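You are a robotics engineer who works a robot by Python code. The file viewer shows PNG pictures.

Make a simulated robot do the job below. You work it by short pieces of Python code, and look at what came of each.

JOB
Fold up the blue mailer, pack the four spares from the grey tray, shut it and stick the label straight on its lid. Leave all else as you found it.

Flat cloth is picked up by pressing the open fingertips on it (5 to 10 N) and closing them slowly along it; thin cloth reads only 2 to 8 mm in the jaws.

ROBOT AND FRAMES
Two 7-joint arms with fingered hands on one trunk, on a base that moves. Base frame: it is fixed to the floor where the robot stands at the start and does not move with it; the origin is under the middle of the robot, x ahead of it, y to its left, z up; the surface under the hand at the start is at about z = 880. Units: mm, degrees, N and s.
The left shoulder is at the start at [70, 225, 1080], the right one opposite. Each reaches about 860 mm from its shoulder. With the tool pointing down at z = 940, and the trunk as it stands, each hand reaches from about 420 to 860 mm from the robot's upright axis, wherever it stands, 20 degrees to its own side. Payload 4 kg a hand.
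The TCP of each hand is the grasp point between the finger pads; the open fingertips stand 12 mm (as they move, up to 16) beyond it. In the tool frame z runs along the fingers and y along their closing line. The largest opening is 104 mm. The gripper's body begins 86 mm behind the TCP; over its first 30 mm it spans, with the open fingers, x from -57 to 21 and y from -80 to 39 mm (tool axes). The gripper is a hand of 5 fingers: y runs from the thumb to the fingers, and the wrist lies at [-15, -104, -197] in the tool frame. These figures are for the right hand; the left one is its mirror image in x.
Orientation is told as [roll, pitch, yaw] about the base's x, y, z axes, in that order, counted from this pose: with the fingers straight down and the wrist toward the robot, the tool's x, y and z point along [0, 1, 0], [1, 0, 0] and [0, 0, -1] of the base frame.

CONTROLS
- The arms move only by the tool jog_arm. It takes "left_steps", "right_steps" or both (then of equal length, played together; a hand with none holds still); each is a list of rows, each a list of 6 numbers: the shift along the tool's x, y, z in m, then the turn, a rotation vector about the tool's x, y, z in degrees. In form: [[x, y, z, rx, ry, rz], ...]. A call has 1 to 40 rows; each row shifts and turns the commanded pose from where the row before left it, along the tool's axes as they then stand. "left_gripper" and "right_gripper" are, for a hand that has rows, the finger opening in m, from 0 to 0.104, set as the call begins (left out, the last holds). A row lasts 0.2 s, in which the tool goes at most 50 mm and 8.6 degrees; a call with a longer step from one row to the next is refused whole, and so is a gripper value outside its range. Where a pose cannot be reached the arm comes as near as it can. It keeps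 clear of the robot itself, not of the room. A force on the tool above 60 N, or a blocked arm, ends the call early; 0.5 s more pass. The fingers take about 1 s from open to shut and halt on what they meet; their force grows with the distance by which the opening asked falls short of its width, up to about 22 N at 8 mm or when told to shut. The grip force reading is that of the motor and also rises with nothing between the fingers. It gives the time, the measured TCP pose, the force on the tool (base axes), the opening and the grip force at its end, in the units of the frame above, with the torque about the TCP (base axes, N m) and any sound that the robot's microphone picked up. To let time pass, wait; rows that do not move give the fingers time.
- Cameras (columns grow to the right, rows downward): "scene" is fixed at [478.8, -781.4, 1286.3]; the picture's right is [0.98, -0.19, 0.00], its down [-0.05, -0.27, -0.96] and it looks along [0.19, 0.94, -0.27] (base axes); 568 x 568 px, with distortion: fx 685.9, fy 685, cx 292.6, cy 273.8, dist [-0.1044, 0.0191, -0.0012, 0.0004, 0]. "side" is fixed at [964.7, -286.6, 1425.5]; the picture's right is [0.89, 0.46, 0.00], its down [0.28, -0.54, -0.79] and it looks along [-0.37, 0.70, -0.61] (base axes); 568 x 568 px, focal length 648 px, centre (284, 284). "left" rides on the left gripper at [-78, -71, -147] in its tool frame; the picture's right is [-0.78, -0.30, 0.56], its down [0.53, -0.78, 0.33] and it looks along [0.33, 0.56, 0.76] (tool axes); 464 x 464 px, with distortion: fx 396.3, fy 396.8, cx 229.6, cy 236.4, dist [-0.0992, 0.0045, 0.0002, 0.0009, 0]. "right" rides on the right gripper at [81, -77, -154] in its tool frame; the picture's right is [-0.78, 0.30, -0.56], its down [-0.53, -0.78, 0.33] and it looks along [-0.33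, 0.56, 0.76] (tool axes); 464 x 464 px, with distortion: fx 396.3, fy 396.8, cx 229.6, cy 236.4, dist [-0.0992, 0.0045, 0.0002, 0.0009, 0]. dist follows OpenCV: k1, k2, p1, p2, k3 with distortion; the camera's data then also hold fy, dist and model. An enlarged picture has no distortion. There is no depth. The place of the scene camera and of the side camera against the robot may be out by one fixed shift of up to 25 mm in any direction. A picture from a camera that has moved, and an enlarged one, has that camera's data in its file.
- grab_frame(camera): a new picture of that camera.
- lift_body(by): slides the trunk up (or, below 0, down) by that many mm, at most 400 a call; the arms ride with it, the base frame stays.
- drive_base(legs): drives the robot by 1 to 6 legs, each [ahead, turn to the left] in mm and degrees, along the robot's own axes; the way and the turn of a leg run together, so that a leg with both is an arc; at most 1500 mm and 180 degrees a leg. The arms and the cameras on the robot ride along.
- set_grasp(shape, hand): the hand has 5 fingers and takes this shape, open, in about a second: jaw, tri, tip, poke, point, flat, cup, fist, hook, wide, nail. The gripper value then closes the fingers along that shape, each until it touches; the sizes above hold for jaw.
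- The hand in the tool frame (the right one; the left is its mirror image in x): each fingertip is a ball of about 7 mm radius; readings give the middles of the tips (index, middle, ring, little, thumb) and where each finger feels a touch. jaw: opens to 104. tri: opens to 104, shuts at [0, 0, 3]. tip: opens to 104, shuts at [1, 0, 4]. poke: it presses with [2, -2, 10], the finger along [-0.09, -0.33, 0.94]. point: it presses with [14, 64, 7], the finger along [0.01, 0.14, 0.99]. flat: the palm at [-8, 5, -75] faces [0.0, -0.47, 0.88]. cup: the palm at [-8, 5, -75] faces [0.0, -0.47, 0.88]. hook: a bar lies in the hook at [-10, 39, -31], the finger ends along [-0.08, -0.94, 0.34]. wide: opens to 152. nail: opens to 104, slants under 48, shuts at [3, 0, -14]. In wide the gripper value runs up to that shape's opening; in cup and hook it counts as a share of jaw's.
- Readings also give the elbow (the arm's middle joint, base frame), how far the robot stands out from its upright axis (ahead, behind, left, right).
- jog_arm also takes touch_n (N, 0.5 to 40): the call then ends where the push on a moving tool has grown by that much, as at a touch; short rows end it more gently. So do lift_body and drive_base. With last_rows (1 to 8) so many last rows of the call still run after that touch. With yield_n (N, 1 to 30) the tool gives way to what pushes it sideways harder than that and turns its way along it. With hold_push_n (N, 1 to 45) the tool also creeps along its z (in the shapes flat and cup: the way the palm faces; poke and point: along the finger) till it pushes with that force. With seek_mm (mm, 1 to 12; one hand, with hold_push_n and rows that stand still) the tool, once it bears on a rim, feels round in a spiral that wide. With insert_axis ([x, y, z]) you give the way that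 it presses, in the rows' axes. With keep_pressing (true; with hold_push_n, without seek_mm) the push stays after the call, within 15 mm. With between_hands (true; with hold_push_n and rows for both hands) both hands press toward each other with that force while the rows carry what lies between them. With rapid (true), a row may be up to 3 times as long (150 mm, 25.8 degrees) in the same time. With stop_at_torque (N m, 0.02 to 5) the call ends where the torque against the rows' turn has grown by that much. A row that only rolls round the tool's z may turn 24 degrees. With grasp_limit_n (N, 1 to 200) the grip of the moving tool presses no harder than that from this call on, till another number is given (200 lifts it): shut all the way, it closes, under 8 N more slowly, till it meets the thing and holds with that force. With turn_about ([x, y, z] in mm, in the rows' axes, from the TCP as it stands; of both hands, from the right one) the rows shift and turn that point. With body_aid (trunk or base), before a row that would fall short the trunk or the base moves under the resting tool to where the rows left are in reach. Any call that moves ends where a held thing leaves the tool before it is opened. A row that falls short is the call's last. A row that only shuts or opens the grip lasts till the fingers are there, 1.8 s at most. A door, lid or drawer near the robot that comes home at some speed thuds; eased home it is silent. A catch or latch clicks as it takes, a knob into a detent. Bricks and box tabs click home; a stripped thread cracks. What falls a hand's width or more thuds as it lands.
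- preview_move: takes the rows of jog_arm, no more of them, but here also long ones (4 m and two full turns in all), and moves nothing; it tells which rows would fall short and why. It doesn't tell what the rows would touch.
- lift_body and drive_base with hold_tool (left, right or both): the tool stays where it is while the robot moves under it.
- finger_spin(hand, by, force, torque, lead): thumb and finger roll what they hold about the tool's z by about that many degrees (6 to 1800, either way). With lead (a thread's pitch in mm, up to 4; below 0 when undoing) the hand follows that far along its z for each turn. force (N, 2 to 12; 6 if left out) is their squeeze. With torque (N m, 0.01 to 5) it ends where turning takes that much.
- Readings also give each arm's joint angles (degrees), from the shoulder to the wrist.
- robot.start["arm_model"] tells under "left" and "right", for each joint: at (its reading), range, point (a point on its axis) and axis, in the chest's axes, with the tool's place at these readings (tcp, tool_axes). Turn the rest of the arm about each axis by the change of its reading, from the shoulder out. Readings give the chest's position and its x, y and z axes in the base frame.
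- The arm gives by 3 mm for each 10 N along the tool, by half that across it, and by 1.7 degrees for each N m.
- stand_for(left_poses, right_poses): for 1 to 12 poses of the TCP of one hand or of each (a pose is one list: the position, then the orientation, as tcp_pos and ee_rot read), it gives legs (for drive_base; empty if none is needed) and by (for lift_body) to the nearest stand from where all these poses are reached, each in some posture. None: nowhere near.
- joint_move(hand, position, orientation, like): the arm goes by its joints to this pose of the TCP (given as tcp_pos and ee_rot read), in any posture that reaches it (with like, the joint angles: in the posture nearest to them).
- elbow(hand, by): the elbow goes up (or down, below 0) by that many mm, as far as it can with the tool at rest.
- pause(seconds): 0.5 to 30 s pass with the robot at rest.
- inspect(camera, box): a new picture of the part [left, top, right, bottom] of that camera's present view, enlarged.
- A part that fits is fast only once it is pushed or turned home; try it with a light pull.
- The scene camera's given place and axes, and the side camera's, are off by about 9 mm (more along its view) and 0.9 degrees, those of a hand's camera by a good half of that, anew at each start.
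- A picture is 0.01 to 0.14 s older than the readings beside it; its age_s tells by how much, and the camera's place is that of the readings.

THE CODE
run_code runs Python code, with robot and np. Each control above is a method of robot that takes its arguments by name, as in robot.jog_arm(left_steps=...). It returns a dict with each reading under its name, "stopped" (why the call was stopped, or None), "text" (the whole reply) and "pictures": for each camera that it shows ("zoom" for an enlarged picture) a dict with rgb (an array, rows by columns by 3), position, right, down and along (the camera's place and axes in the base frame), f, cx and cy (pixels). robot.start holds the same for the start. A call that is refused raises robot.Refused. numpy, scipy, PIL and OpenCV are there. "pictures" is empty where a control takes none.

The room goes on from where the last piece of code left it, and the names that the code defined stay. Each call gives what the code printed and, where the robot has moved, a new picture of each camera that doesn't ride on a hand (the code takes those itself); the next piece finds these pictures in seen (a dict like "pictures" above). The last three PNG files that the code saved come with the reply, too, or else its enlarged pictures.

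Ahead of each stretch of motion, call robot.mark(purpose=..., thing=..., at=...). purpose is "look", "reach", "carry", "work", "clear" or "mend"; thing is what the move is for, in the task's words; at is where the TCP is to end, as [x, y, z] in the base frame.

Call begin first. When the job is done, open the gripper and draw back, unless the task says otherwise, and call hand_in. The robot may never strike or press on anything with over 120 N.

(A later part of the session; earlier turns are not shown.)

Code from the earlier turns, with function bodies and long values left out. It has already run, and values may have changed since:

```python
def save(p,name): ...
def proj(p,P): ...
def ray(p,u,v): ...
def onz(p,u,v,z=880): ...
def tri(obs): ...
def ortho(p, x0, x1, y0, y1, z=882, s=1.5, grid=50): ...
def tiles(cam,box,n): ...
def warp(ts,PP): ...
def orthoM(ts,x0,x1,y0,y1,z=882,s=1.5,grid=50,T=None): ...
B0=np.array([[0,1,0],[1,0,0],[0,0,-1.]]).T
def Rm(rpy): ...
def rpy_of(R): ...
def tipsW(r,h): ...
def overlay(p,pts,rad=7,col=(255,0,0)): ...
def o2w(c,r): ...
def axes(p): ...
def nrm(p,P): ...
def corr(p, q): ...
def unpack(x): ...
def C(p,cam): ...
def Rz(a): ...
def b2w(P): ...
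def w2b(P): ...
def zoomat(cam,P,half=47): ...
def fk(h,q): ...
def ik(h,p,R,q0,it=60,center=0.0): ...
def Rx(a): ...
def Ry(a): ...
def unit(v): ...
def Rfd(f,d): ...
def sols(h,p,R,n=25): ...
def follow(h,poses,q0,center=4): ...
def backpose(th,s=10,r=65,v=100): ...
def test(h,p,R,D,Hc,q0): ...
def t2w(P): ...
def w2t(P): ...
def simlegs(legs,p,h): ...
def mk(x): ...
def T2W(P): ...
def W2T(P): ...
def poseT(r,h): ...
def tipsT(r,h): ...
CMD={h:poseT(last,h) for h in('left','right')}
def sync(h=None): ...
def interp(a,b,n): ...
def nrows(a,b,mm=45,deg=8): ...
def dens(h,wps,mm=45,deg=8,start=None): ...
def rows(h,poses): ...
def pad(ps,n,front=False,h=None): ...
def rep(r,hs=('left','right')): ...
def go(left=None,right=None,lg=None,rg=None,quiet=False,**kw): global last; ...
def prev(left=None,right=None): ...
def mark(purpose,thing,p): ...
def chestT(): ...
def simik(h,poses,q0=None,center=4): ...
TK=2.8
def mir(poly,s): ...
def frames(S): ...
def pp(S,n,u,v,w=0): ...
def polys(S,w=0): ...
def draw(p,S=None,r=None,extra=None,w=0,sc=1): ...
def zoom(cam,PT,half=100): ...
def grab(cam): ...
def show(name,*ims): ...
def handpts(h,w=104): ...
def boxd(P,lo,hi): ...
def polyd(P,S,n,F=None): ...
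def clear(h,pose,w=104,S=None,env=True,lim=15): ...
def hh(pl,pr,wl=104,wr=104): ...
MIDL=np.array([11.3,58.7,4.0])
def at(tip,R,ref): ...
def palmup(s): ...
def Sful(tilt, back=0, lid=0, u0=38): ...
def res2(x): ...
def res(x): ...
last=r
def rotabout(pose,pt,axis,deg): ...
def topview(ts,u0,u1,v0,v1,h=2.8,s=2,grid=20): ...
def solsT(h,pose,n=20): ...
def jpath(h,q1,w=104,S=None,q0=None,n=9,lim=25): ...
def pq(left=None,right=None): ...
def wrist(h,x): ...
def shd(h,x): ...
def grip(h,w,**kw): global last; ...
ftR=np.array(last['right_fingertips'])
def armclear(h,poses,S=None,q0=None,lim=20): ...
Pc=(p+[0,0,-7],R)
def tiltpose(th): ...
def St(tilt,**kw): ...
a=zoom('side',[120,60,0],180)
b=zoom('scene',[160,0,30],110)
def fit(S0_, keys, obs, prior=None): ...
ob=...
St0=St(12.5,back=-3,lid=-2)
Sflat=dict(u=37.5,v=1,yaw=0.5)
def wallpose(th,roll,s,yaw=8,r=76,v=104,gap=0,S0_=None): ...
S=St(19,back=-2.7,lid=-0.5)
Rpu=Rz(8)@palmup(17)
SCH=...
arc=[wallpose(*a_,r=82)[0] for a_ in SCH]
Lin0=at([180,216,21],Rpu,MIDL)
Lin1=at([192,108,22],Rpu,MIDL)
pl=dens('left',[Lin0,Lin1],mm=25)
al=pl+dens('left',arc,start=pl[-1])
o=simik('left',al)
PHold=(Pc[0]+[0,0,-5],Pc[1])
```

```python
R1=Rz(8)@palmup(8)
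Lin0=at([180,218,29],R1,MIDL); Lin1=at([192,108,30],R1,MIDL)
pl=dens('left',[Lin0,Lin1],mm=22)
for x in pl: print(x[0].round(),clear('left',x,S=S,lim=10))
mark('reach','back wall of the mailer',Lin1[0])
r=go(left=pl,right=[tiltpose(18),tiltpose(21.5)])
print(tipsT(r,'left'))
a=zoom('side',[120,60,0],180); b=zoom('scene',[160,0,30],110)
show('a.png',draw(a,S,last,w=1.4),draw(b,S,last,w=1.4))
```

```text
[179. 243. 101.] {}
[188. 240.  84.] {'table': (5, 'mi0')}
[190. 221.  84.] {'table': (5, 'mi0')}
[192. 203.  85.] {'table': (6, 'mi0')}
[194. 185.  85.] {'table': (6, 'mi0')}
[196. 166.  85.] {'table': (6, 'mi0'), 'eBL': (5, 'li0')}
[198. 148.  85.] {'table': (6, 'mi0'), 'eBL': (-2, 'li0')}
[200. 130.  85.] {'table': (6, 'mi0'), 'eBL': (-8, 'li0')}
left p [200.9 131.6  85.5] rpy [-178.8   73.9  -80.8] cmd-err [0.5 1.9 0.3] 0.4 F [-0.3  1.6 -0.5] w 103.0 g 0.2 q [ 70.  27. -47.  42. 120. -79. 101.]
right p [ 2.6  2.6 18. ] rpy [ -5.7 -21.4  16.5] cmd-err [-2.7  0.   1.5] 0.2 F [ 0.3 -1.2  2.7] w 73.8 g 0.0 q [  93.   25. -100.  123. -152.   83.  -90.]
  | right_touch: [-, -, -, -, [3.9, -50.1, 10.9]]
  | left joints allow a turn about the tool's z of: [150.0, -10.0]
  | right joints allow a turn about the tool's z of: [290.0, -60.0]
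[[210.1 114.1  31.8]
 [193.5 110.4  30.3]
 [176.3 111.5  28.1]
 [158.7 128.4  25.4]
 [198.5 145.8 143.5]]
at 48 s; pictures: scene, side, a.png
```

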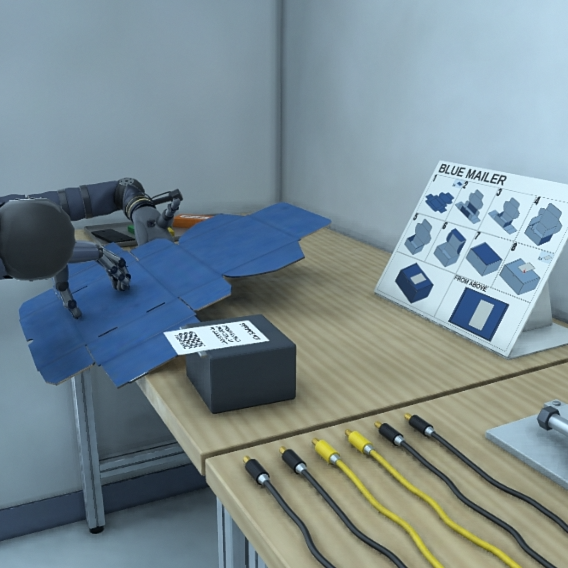

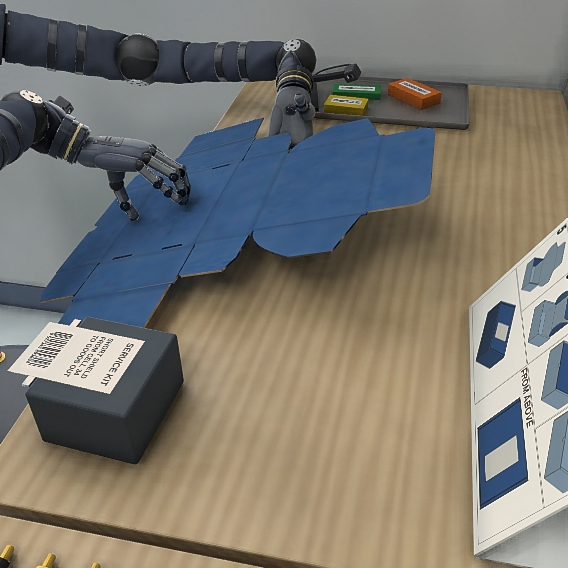

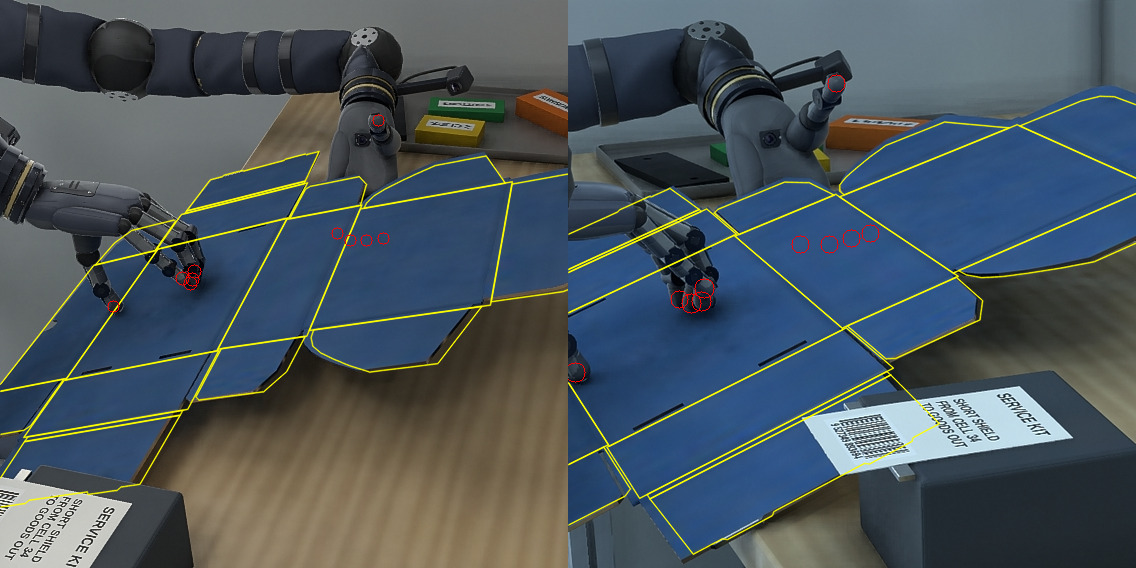

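```python
Rh=Rm([-2,5,15]); PHold=at([54,3,5.0],Rh,ftR[1])
pr=dens('right',[tiltpose(10),(PHold[0]+[0,0,4],Rh),PHold,PHold],mm=4,deg=5)
pl=dens('left',[arc[0],arc[1]],deg=4)
n=max(len(pr),len(pl)); pl=pad(pl,n,front=True,h='left')
mark('work','back wall of the mailer',arc[1][0])
r=go(left=pl+[pl[-1]]*2,right=pr+[pr[-1]]*2)
print(tipsT(r,'right'),r['left_torque'])
S=dict(Sflat,back=35)
a=zoom('side',[120,60,50],200); b=zoom('scene',[160,0,60],130)
show('a.png',draw(a,S,last,w=1.4),draw(b,S,last,w=1.4))
```

```text
left p [170.5 131.   93.8] rpy [-120.9   53.7  -34.6] cmd-err [1.1 0.6 0.8] 0.7 F [ 3.   2.8 -4.2] w 101.5 g 0.0 q [ 63.  29. -41.  50. 122. -76.  71.]
right p [11.6  4.1 21.1] rpy [-1.6  3.3 14.8] cmd-err [0.4 0.8 8.9] 1.8 F [-3.2 -2.3 14.5] w 70.0 g 0.1 q [  96.   22.  -92.  106. -117.   78. -108.]
  | left_touch: [[-7.4, 55.0, 3.8], [10.7, 54.6, 6.5], -, [47.1, 17.0, -70.8], -]
  | right_touch: [[9.9, 45.2, 12.6], [-7.1, 40.8, 11.7], -, -, -]
  | left joints allow a turn about the tool's z of: [100.0, -20.0]
  | right joints allow a turn about the tool's z of: [140.0, -40.0]
[[ 49.6  20.   15.2]
 [ 53.1   3.3  15.6]
 [ 60.3 -10.9  19.1]
 [ 64.8 -25.5  32.8]
 [-29.7  -7.   19.9]] [0.1, 0.01, 0.05]
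at 50 s; pictures: scene, side, a.png
```

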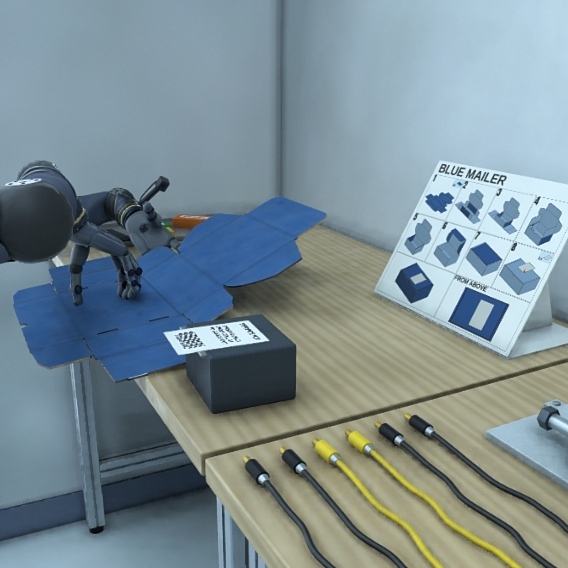

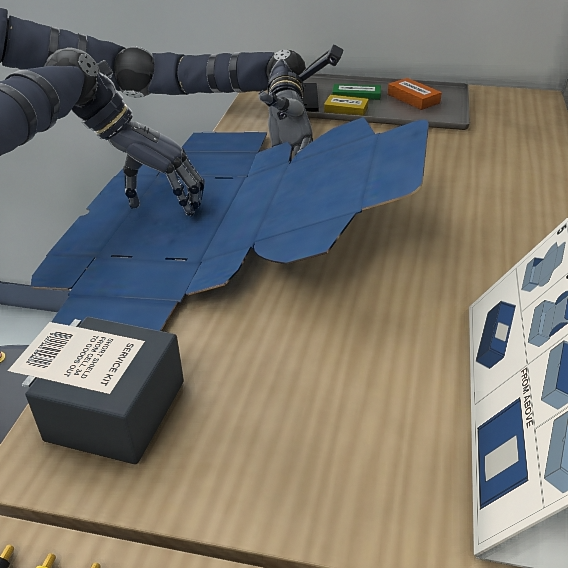

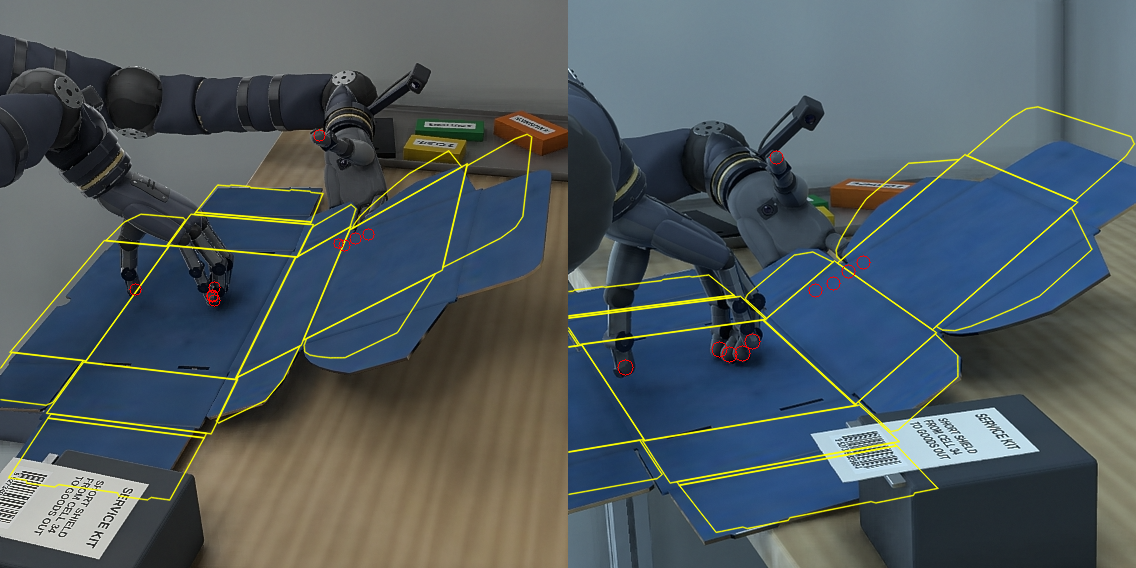

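```python
p,R=CMD['right']
pr=[(p+[0,0,-4],R),(p+[0,0,-8],R),(p+[0,0,-10],R)]
Sflat=dict(u=33,v=0,yaw=0.)
SCH=((45,42,-3,-4),(60,58,-10,-9),(75,73,-14,-14),(90,87,-16,-17),(105,98,-16,-18),(115,104,-16,-19),(125,108,-16,-20))
arc=[wallpose(*a_,r=82)[0] for a_ in SCH]
pl=[CMD['left']]*2+dens('left',arc[:2],deg=5)
r=go(left=pl+[pl[-1]]*2,right=pr)
print(tipsT(r,'right'),r['left_torque'])
S=dict(Sflat,back=58)
a=zoom('side',[100,60,80],200); b=zoom('scene',[130,0,100],130)
show('a.png',draw(a,S,last,w=1.4),draw(b,S,last,w=1.4))
```

```text
left p [130.9 138.1 107.8] rpy [-102.2   30.5  -40. ] cmd-err [ 1.3 -0.   1.1] 0.5 F [ 2.   0.  -3.1] w 100.5 g 0.1 q [ 69.  23. -37.  32. 123. -94.  35.]
right p [10.5  3.9 16.8] rpy [-1.7  2.3 14.7] cmd-err [-0.7  0.6 14.6] 2.7 F [-2.7 -3.7 22.8] w 72.0 g 0.1 q [  95.   22.  -93.  107. -119.   78. -107.]
  | left_touch: [[-4.6, 44.9, 7.8], -, -, -, -]
  | right_touch: [[9.4, 45.2, 11.7], [-7.4, 44.1, 11.8], -, -, -]
  | left joints allow a turn about the tool's z of: [50.0, -20.0]
  | right joints allow a turn about the tool's z of: [140.0, -40.0]
[[ 49.2  20.8   9.8]
 [ 54.2   3.6  11.1]
 [ 59.2 -11.2  15.6]
 [ 63.5 -25.8  29.3]
 [-30.8  -7.1  14.8]] [0.08, 0.02, 0.08]
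at 53 s; pictures: scene, side, a.png
```

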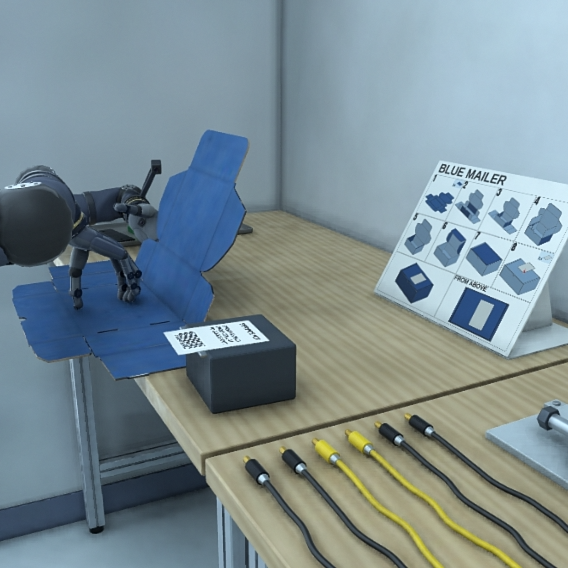

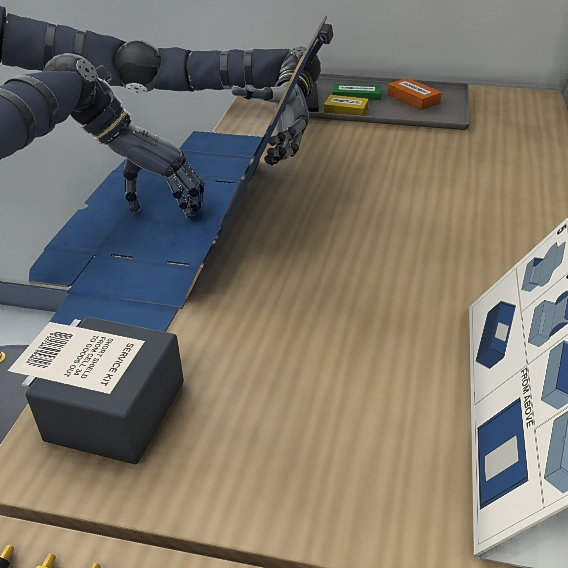

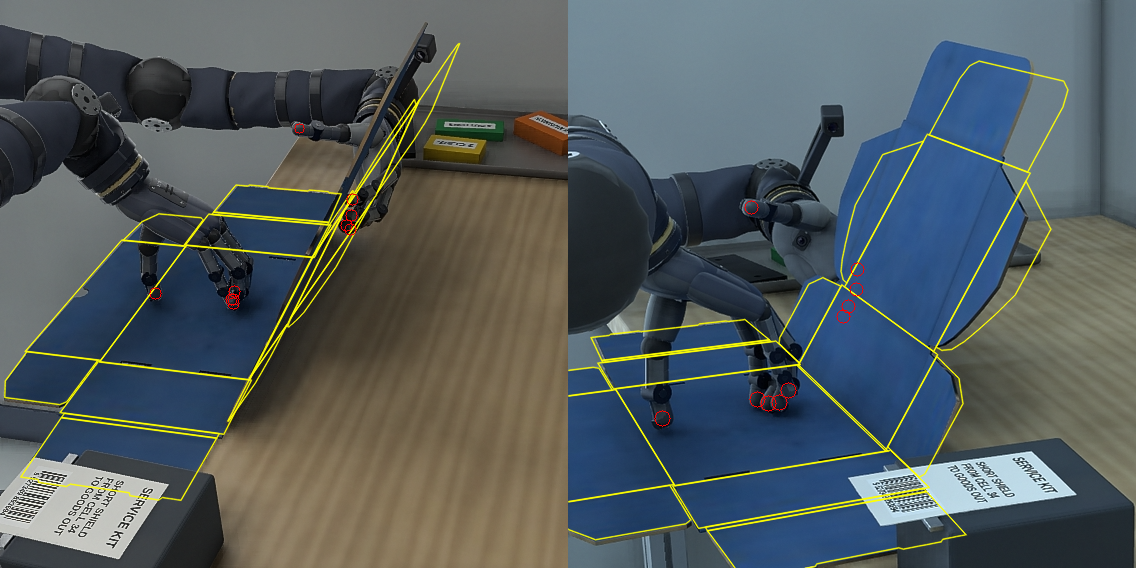

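```python
Sflat=dict(u=32,v=0,yaw=0.2)
SCH=((75,73,-14,-14),(90,87,-16,-17),(100,95,-16,-18),(107,99,-16,-18))
arc=[wallpose(*a_,r=80)[0] for a_ in SCH]
pl=dens('left',arc,deg=5)
mark('work','back wall of the mailer',pl[-1][0])
r=go(left=pl+[pl[-1]]*2)
rep(r,['right'])
S=dict(Sflat,back=107)
a=zoom('side',[40,0,120],230); b=zoom('scene',[60,0,130],140)
show('a.png',draw(a,S,last,w=0),draw(b,S,last,w=0))
```

```text
left p [ 48.5 140.   96.5] rpy [-70.3   4.4 -37.3] cmd-err [-0.8  0.4 -0.6] 0.5 F [1.7 1.  0.7] w 101.4 g 0.0 q [ 56.  36. -33.  71. 118. -84.  15.]
  | left_touch: [[-4.8, 48.2, 7.5], -, -, -, -]
  | right_touch: [[10.4, 45.1, 11.0], [-7.5, 42.9, 12.1], -, -, -]
  | left joints allow a turn about the tool's z of: [70.0, -100.0]
right p [10.7  4.  16.3] rpy [-1.8  2.4 14.6] cmd-err [-0.4  0.8 14.1] 2.6 F [-2.6 -2.9 21.1] w 70.2 g 0.0 q [  95.   22.  -93.  107. -119.   78. -107.]
  | left_touch: [[-4.8, 48.2, 7.5], -, -, -, -]
  | right_touch: [[10.4, 45.1, 11.0], [-7.5, 42.9, 12.1], -, -, -]
  | left joints allow a turn about the tool's z of: [70.0, -100.0]
at 56 s; pictures: scene, side, a.png
```

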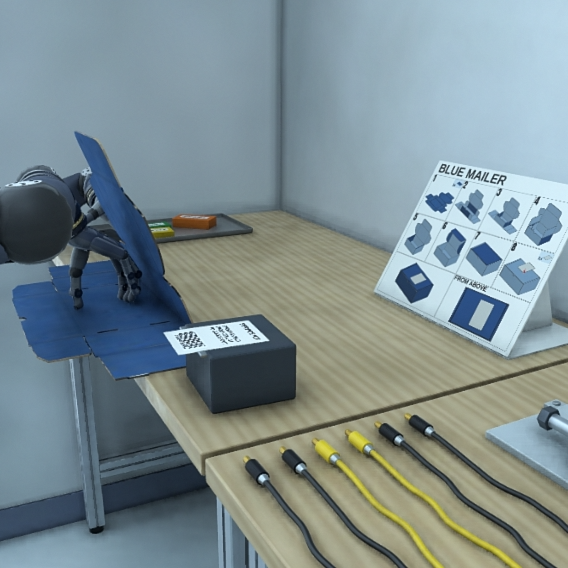

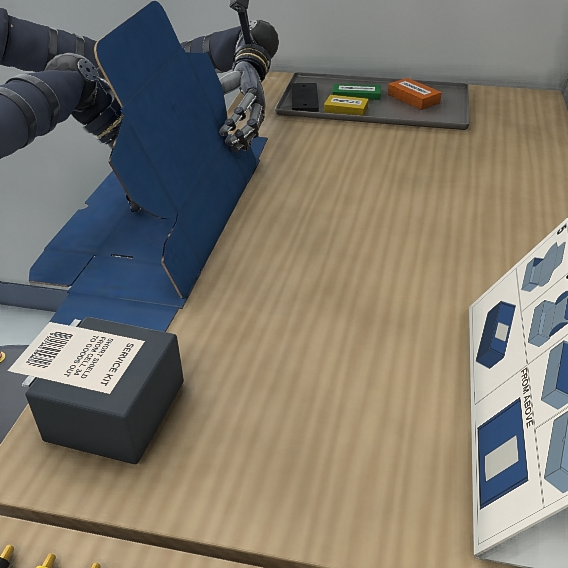

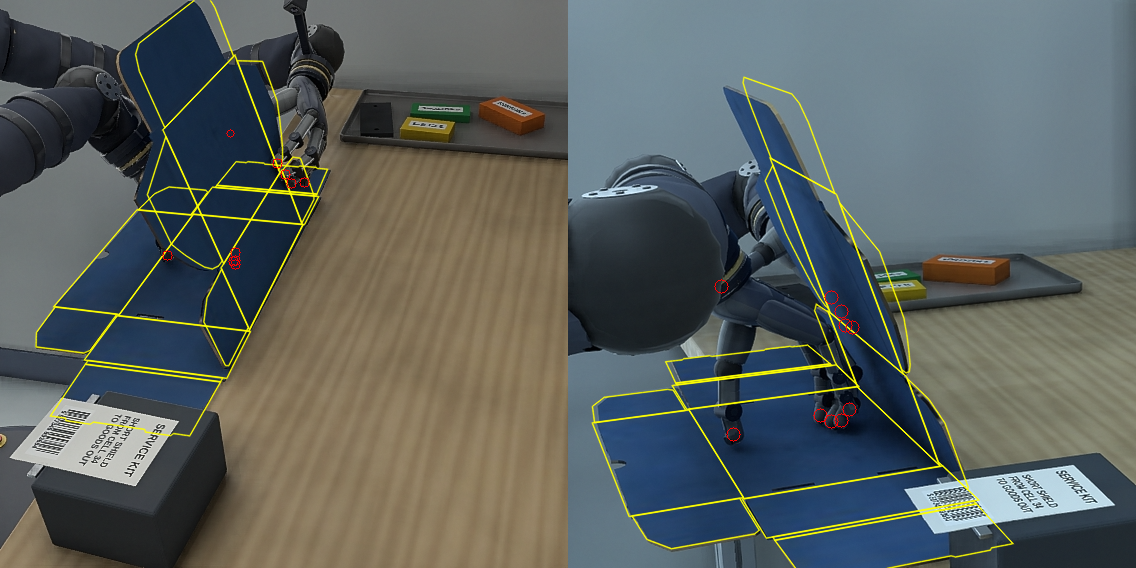

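```python
x84=wallpose(82,84,-16,-17,r=78)[0]
pl=dens('left',[arc[1],x84],deg=5)
mark('work','back wall of the mailer',pl[-1][0])
r=go(left=pl+[pl[-1]]*2)
S=dict(Sflat,back=90)
a=zoom('side',[60,0,120],230); b=zoom('scene',[60,0,130],140)
show('a.png',draw(a,S,last,w=0),draw(b,S,last,w=0))
```

```text
left p [ 91.4 140.2 104.8] rpy [-80.4  15.3 -39.4] cmd-err [1.4 0.1 0.4] 0.5 F [ 2.1 -0.5  0.4] w 103.0 g 0.0 q [ 66.  27. -36.  48. 119. -94.  19.]
  | left_touch: [[-5.9, 51.6, 6.9], -, -, -, -]
  | right_touch: [[10.3, 44.3, 11.1], [-7.2, 42.7, 13.0], -, -, -]
  | left joints allow a turn about the tool's z of: [50.0, -60.0]
at 58 s; pictures: scene, side, a.png
```

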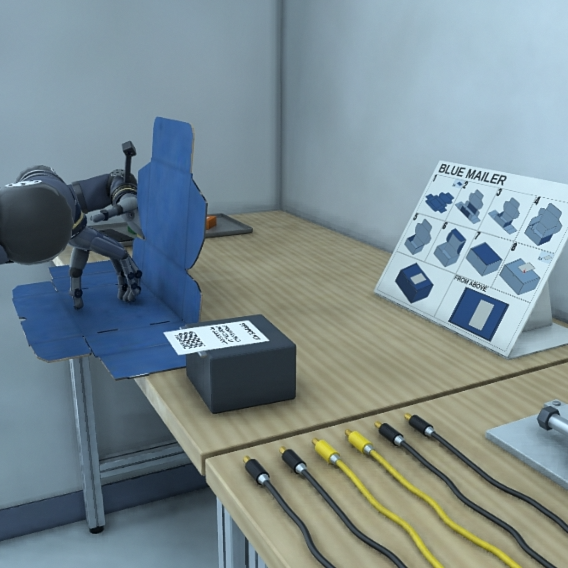

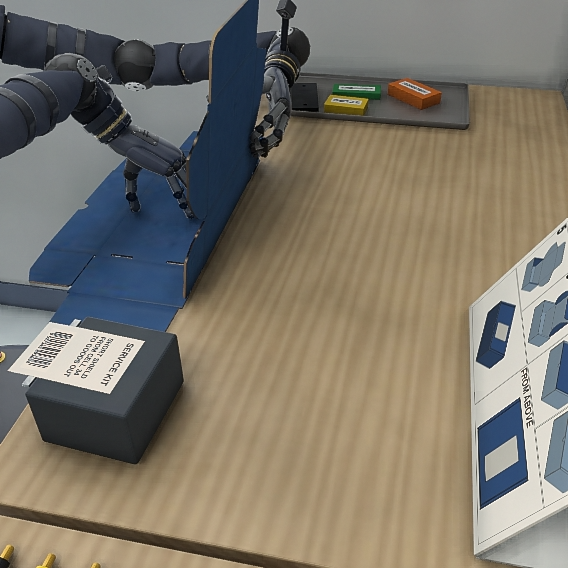

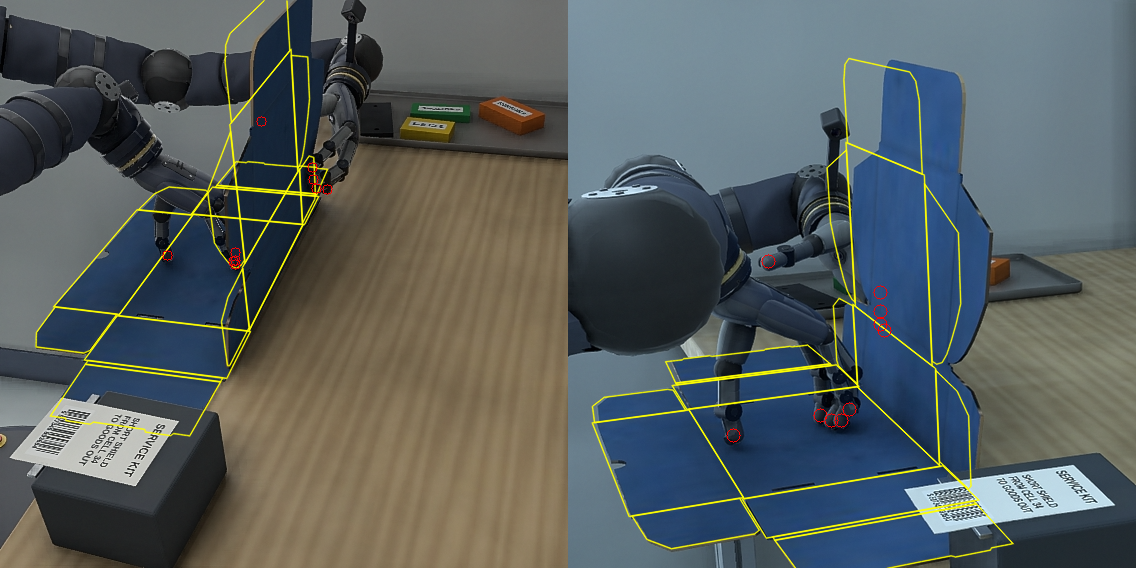

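```python
print(last['left_torque'],last['left_contact_force'])
x60=wallpose(62,60,-10,-10,r=78)[0]
pl=dens('left',[x60],deg=5)
r=go(left=pl+[pl[-1]]*4); print(r['left_torque'])
S=dict(Sflat,back=62)
a=zoom('side',[100,0,120],230); b=zoom('scene',[100,0,130],140)
show('a.png',draw(a,S,last,w=0),draw(b,S,last,w=0))
```

```text
[-0.01, -0.06, 0.01] [2.2, 0.1, 0.4]
left p [124.2 138.8 104.1] rpy [-99.9  29.8 -39. ] cmd-err [ 1.4  0.6 -0.2] 0.5 F [-0.  -0.4 -1. ] w 104.2 g 0.0 q [ 67.  24. -36.  36. 122. -94.  35.]
  | left_touch: [-, [11.3, 53.8, 7.1], -, -, -]
  | right_touch: [[10.3, 46.4, 10.9], [-6.7, 40.4, 11.8], -, -, -]
  | left joints allow a turn about the tool's z of: [60.0, -20.0]
[0.02, -0.01, 0.05]
at 60 s; pictures: scene, side, a.png
```

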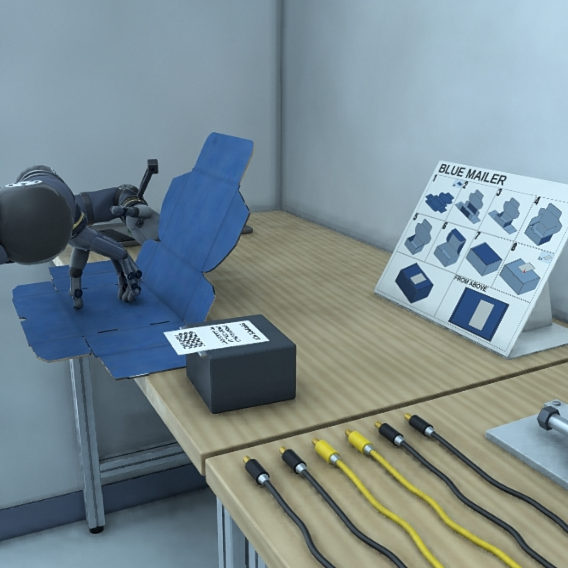

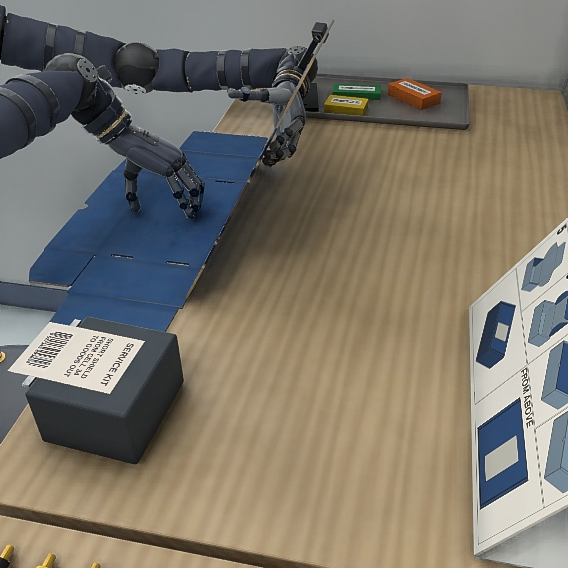

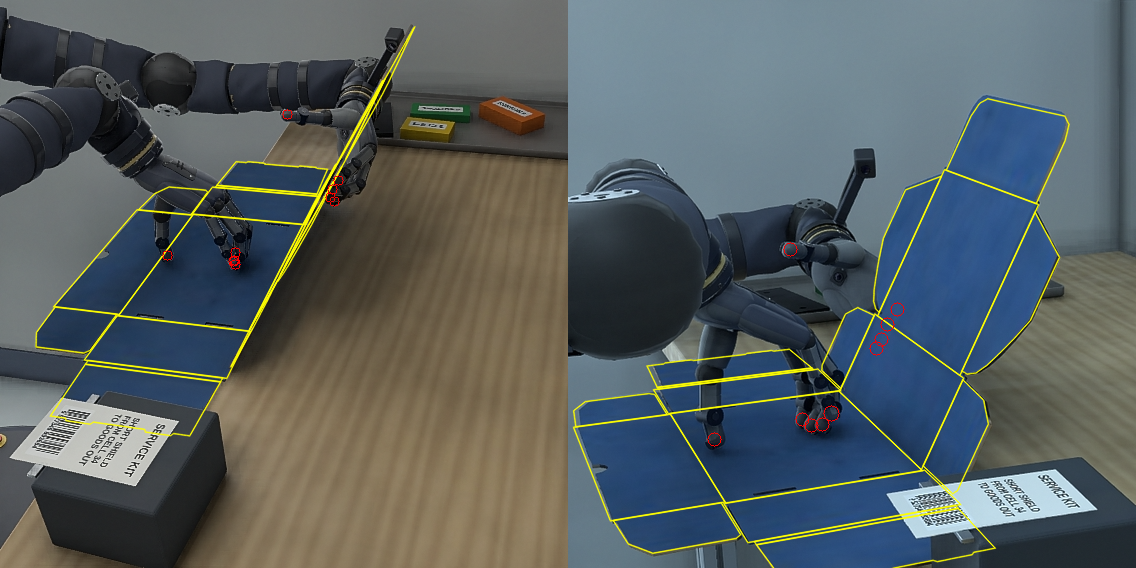

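```python
ftO=np.array([[5.4,57.6,3.3],[-11.3,58.1,4.0],[-27.2,59.3,0.4],[-42.3,57.2,-18.9],[-0.1,-59,1.8]])
sync('right')
for yaw,roll,v in ((15,12,-250),(25,10,-250),(35,5,-252),(35,10,-248),(45,0,-255)):
    w=85; ft=np.array([[6,50,4],[-11,50,4],[-27,51,0],[-42,50,-15],[0,-51,3.]])
    best=None
    for pit in np.arange(-10,10,.5):
        R=Rz(yaw)@Ry(pit)@Rx(roll)@B0; z=(ft@R.T)[:,2]; e=abs(z[:4].min()-z[4])
        if best is None or e<best[0]: best=(e,R,z.min(),pit)
    R=best[1]; x=(np.array([55,v,10-best[2]]),R)
    cl={}
    for th in range(90,152,5):
        for k,val in clear('right',x,w=w,S=dict(Sflat,back=th,lid=3),lim=15).items():
            if val[0]<cl.get(k,(99,))[0]: cl[k]=val+(th,)
    ps=dens('right',[(CMD['right'][0]+[0,-20,25],CMD['right'][1]),(x[0]+[0,10,20],R),x])
    print(yaw,roll,best[3],(ft@R.T+x[0])[[0,1,2,4]].round().tolist(),cl,pq(right=ps))
def wp2(th,roll,sig,yaw,r,v,S0_=None):
    S_=dict(S0_ or Sflat,back=th)
    R=Rz(S_['yaw'])@Ry(-roll)@Rz(yaw)@palmup(-sig)
    Rb,tb=frames(S_)['back']; x=at(pp(S_,'back',78+r,v,-20),R,MIDL)
    P,rr,N=handpts('left'); k=[i for i,nm in enumerate(N) if nm[:2] in('ix','mi','ri','li') and nm[2]=='2']
    q=(P[k]@R.T+x[0]-tb)@Rb; m=(q[:,2]+rr[k]+TK/2)[np.abs(q[:,1])<122].max()
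    return (x[0]-Rb[:,2]*m,R),S_
SCH=((80,78,14,-14,74,102),(95,91,18,-17,72,100),(110,103,28,-15,70,94),(122,114,38,-12,68,86),(134,126,48,-8,68,76),(146,138,55,-5,68,68),(151,143,57,-5,68,66))
arc=[]
for a_ in SCH:
    x,S_=wp2(*a_); arc.append(x); print(a_[0],x[0].round(),wrist('left',x).round(),clear('left',x,S=S_,lim=9))
al=dens('left',arc); o=simik('left',al); print(len(al),pq(left=al),armclear('left',al))
```

```text
15 12 -2.0 [[102.0, -231.0, 14.0], [106.0, -247.0, 10.0], [111.0, -262.0, 11.0], [6.0, -263.0, 10.0]] {'table': (3, 'mi2', 90), 'disp': (4, 'li0', 90), 'inR': (0, 'mi2', 90)} every row is in reach
25 10 -1.5 [[98.0, -223.0, 13.0], [105.0, -238.0, 10.0], [113.0, -253.0, 11.0], [9.0, -271.0, 10.0]] {'table': (2, 'mi2', 90), 'disp': (10, 'p30', 90), 'outR': (14, 'ix2', 90), 'rimR': (9, 'ix2', 90), 'inR': (0, 'mi2', 90)} every row is in reach
35 5 -1.0 [[92.0, -218.0, 11.0], [102.0, -232.0, 10.0], [112.0, -245.0, 13.0], [13.0, -281.0, 10.0]] {'table': (2, 'mi2', 90), 'outR': (9, 'ix2', 90), 'rimR': (5, 'ix2', 90), 'inR': (0, 'mi2', 90)} right hand would fall short: row 7, 8 (row 7: joint 7 at its end (1 is at the shoulder); short by 9.0 mm and 1.0 degrees; another posture of the arm reaches the last pose; with body_aid the robot looks for a place from which the r
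35 10 -1.5 [[92.0, -214.0, 13.0], [102.0, -228.0, 10.0], [112.0, -240.0, 11.0], [13.0, -277.0, 10.0]] {'table': (2, 'mi2', 90), 'disp': (14, 'p30', 90), 'outR': (7, 'ix2', 90), 'rimR': (4, 'ix2', 90), 'inR': (0, 'mi2', 90), 'eBR': (13, 'ix2', 135)} right hand would fall short: row 7, 8 (row 7: joint 7 at its end (1 is at the shoulder); short by 15.0 mm and 2.0 degrees; another posture of the arm reaches the last pose; with body_aid the robot looks for a place from which the 
45 0 -0.5 [[86.0, -215.0, 10.0], [98.0, -227.0, 10.0], [110.0, -238.0, 14.0], [19.0, -291.0, 10.0]] {'table': (2, 'mi2', 90), 'outR': (6, 'ix2', 90), 'rimR': (2, 'ix2', 90), 'inR': (0, 'mi2', 90), 'eBR': (15, 'ix2', 150)} right hand would fall short: row 7, 8 (row 7: joint 7 at its end (1 is at the shoulder); short by 39.0 mm and 6.0 degrees; another posture of the arm reaches the last pose; with body_aid the robot looks for a place from which the 
80 [ 93. 138. 102.] [140. 354. 131.] {'back': (0, 'mi2'), 'lid': (1, 'ix2'), 'eBL': (8, 'ri2'), 'wL': (3, 'ix2')}
95 [ 71. 137.  96.] [125. 348. 146.] {'back': (0, 'mi2'), 'lid': (1, 'ix2'), 'eBL': (8, 'ri2'), 'wL': (5, 'ix1')}
110 [ 57. 138.  86.] [137. 338. 144.] {'back': (0, 'mi2'), 'lid': (3, 'ix2')}
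122 [ 50. 136.  74.] [155. 320. 147.] {'back': (0, 'mi2'), 'lid': (3, 'ix2')}
134 [ 46. 131.  64.] [167. 291. 161.] {'back': (0, 'mi2'), 'lid': (3, 'ix2')}
146 [ 41. 125.  53.] [159. 265. 180.] {'back': (0, 'mi2'), 'lid': (3, 'ix2'), 'eBL': (9, 'th2')}
151 [ 38. 123.  48.] [148. 257. 189.] {'back': (0, 'mi2'), 'lid': (3, 'ix2'), 'eBL': (8, 'th2')}
left ik maxerr 0.0 min margin 8 end q [  77.   26.  -61.   53.  121. -101.  -37.] min elbow h 75
14 every row is in reach {}
at 60 s; pictures: scene, side
```

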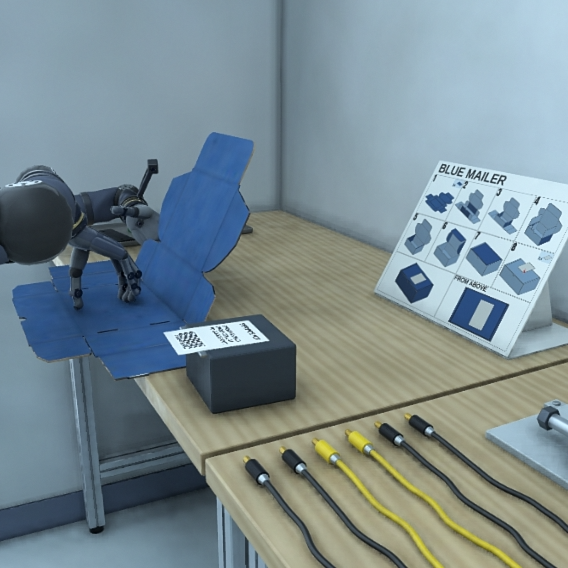

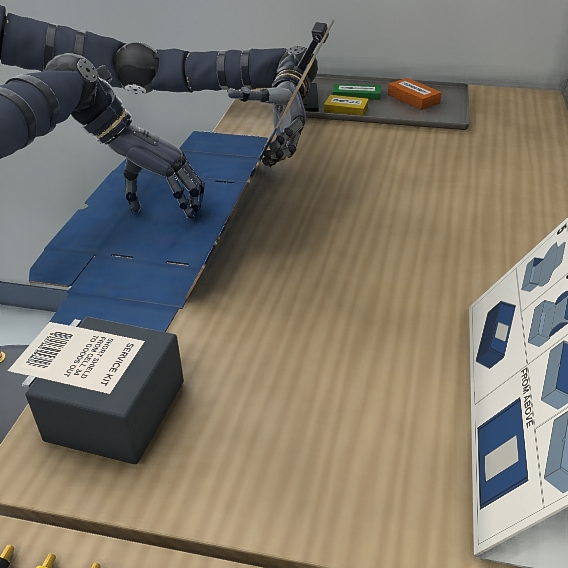

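```python
CMD['right']=(PHold[0]+[0,0,-10],PHold[1])
R=Rz(24)@Ry(-1.5)@Rx(7)@B0; ft=ftR
z=(ft@R.T)[:,2]; x=(np.array([50,-244,10.3-z.min()]),R); print(ft@R.T+x[0])
for th in (100,120,135,150): print(clear('right',x,w=70,S=dict(Sflat,back=th,lid=3),lim=18))
ps=dens('right',[(CMD['right'][0]+[0,-10,36],CMD['right'][1]),(x[0]+[-5,35,22],R),(x[0]+[0,0,6],R),(x[0]+[0,0,-11],R,5)])
mark('reach','blue mailer',x[0])
r=go(right=ps+[ps[-1]]*2); print(tipsT(r,'right'))
S=dict(Sflat,back=62)
a=zoom('side',[100,0,120],230); b=zoom('scene',[60,-200,60],130)
show('a.png',draw(a,S,last,w=0),draw(b,S,last,w=0))
```

```text
[[  86.2 -221.1   12.4]
 [  92.6 -236.7   10.3]
 [ 100.5 -250.7   12.1]
 [ 105.6 -266.1   23.2]
 [  10.3 -260.5   10.6]]
{'table': (3, 'mi2'), 'outR': (12, 'ix2'), 'rimR': (7, 'ix2'), 'inR': (0, 'mi2')}
{'table': (3, 'mi2'), 'outR': (12, 'ix2'), 'rimR': (7, 'ix2'), 'inR': (0, 'mi2')}
{'table': (3, 'mi2'), 'outR': (12, 'ix2'), 'rimR': (7, 'ix2'), 'inR': (0, 'mi2')}
{'table': (3, 'mi2'), 'outR': (12, 'ix2'), 'rimR': (7, 'ix2'), 'inR': (0, 'mi2')}
right p [  48.3 -243.2   15.2] rpy [ 6.6 -1.4 24. ] cmd-err [-1.7  0.8 11.7] 0.4 F [ 0.1  0.4 16.2] w 68.6 g 0.2 q [  87.   64.  -86.  106.  -98.   54. -158.]
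  | left_touch: [[-7.1, 53.2, 7.4], -, -, -, -]
  | right_touch: [-, [-14.2, 42.5, 11.6], -, -, [-6.4, -47.0, 10.0]]
  | right joints allow a turn about the tool's z of: [350.0, 0.0]
[[  83.6 -220.9   14.2]
 [  91.3 -235.8   10.7]
 [  98.7 -250.    12.9]
 [ 105.3 -265.7   24.3]
 [   9.4 -261.5   11. ]]
at 63 s; pictures: scene, side, a.png
```

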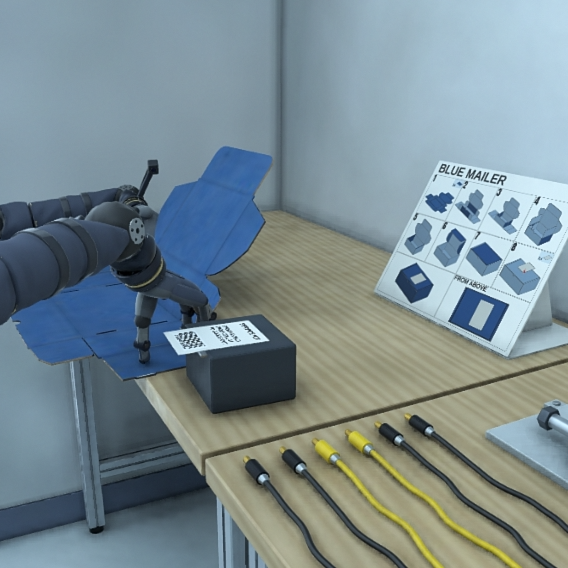

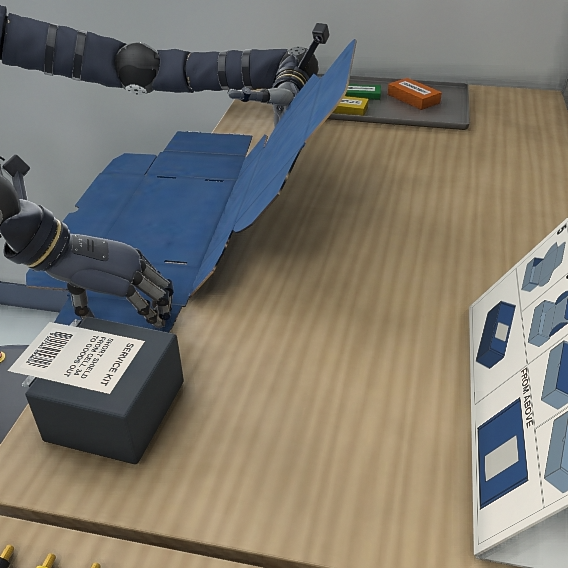

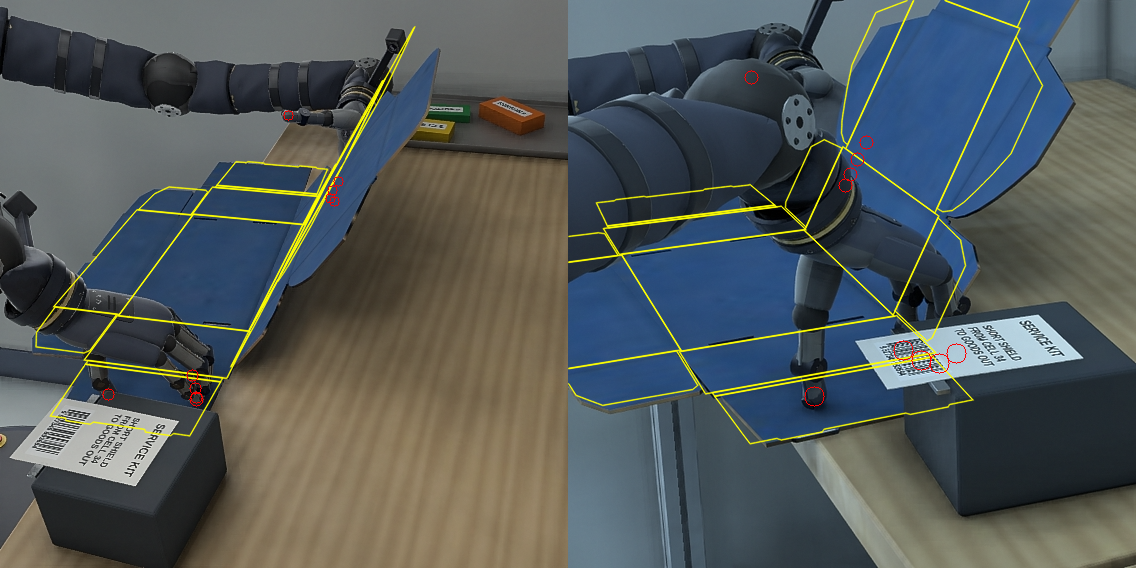

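```python
a2=zoom('side',[30,0,0],130)
show('b.png',topview([a,a2],-150,150,-310,310))
S=dict(u=27,v=0,yaw=3,back=54)
b=zoom('scene',[130,0,130],130)
show('a.png',draw(a,S,last,w=0,sc=1.4),draw(b,S,last,w=0,sc=1.4))
```

```text
at 63 s; pictures: b.png, a.png
```

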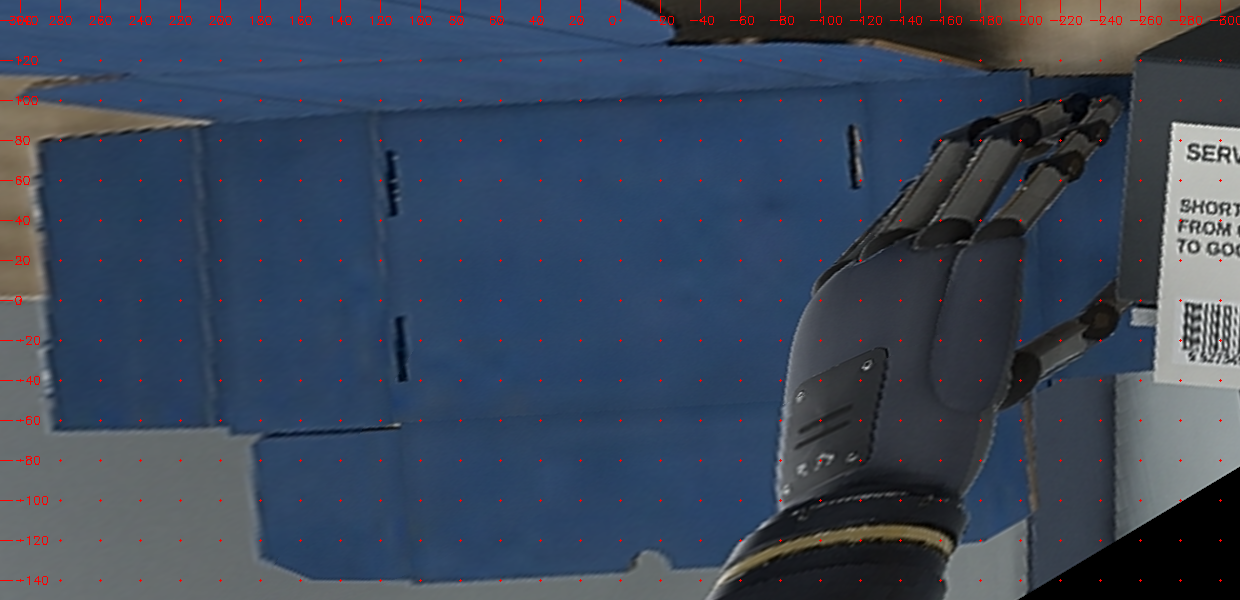

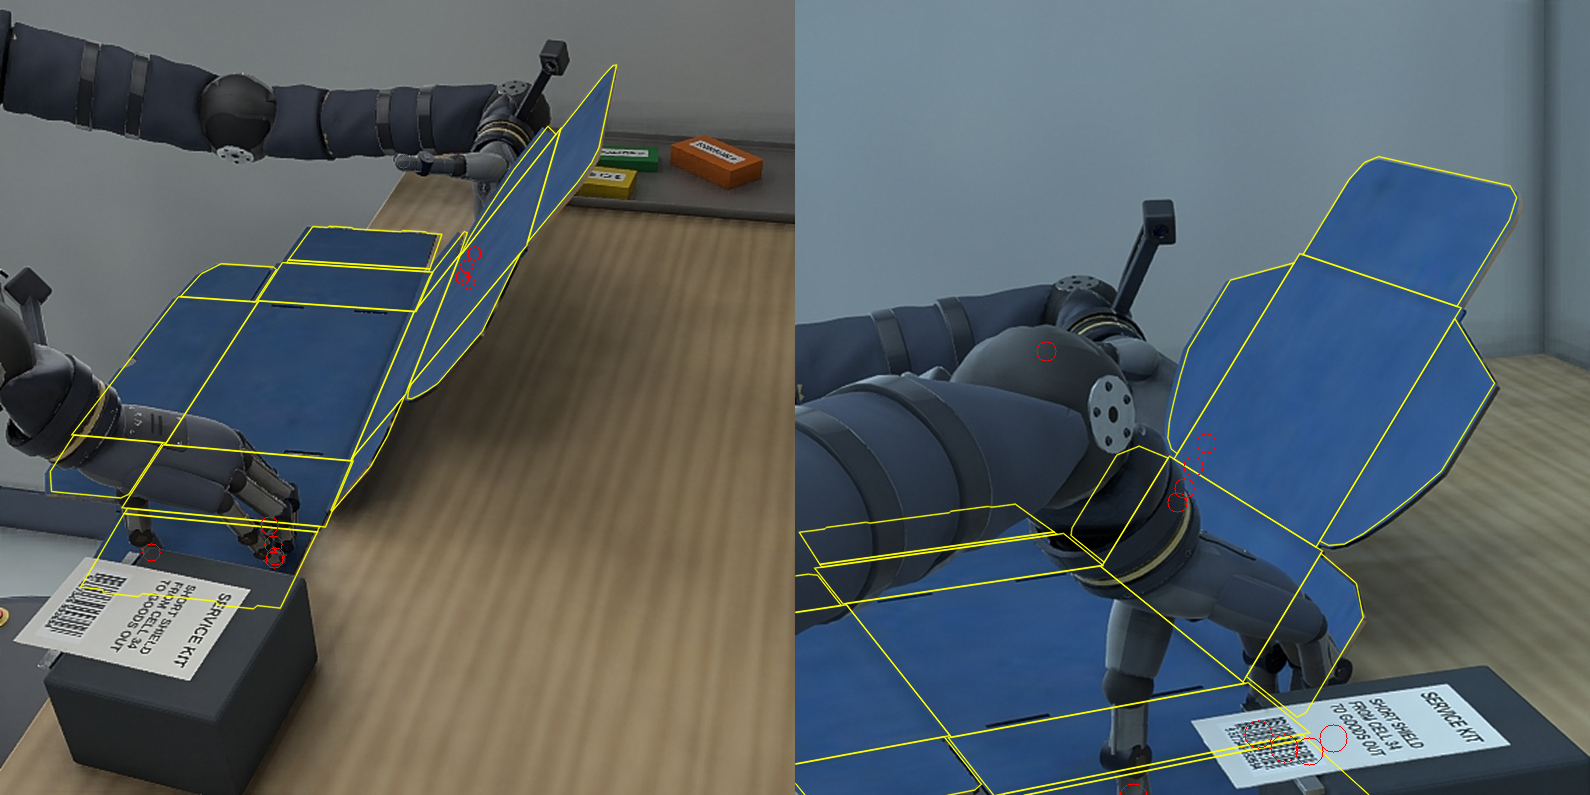

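```python
Sflat=dict(u=23.5,v=-4,yaw=3.1)
SCH=((66,64,11,-11,76,102),(80,78,14,-14,74,102),(95,91,18,-17,72,100),(110,103,28,-15,70,94),(122,114,38,-12,68,86),(134,126,48,-8,68,76),(146,138,55,-5,68,68),(151,143,57,-5,68,66))
arc=[wp2(*a_)[0] for a_ in SCH]
p,R=CMD['right']
pl=[CMD['left']]+dens('left',arc[:5],deg=6)
mark('work','back wall of the mailer',pl[-1][0])
r=go(left=pl+[pl[-1]]*3,right=[(p+[0,0,-6],R)])
S=dict(Sflat,back=122)
a=zoom('side',[0,0,80],200); b=zoom('scene',[30,0,100],130)
show('a.png',draw(a,S,last,w=0),draw(b,S,last,w=0))
```

```text
left p [ 37.3 133.3  73.4] rpy [-63.1  -1.4 -56.5] cmd-err [ 2.4  0.2 -1.1] 0.5 F [ 1.9 -0.9  1.3] w 102.0 g 0.1 q [  63.   27.  -36.   56.  118. -100.   -5.]
right p [  48.5 -243.4   15.1] rpy [ 6.6 -1.6 24.2] cmd-err [-1.5  0.6 17.6] 0.4 F [-0.6 -1.7 25. ] w 68.6 g 0.1 q [  90.   64.  -89.  106.  -97.   53. -158.]
  | left_touch: [[-4.1, 47.3, 9.9], -, -, -, -]
  | right_touch: [-, [-14.7, 42.8, 11.8], -, -, [-6.6, -46.6, 9.6]]
  | left joints allow a turn about the tool's z of: [30.0, -120.0]
  | right joints allow a turn about the tool's z of: [350.0, 0.0]
at 67 s; pictures: scene, side, a.png
```

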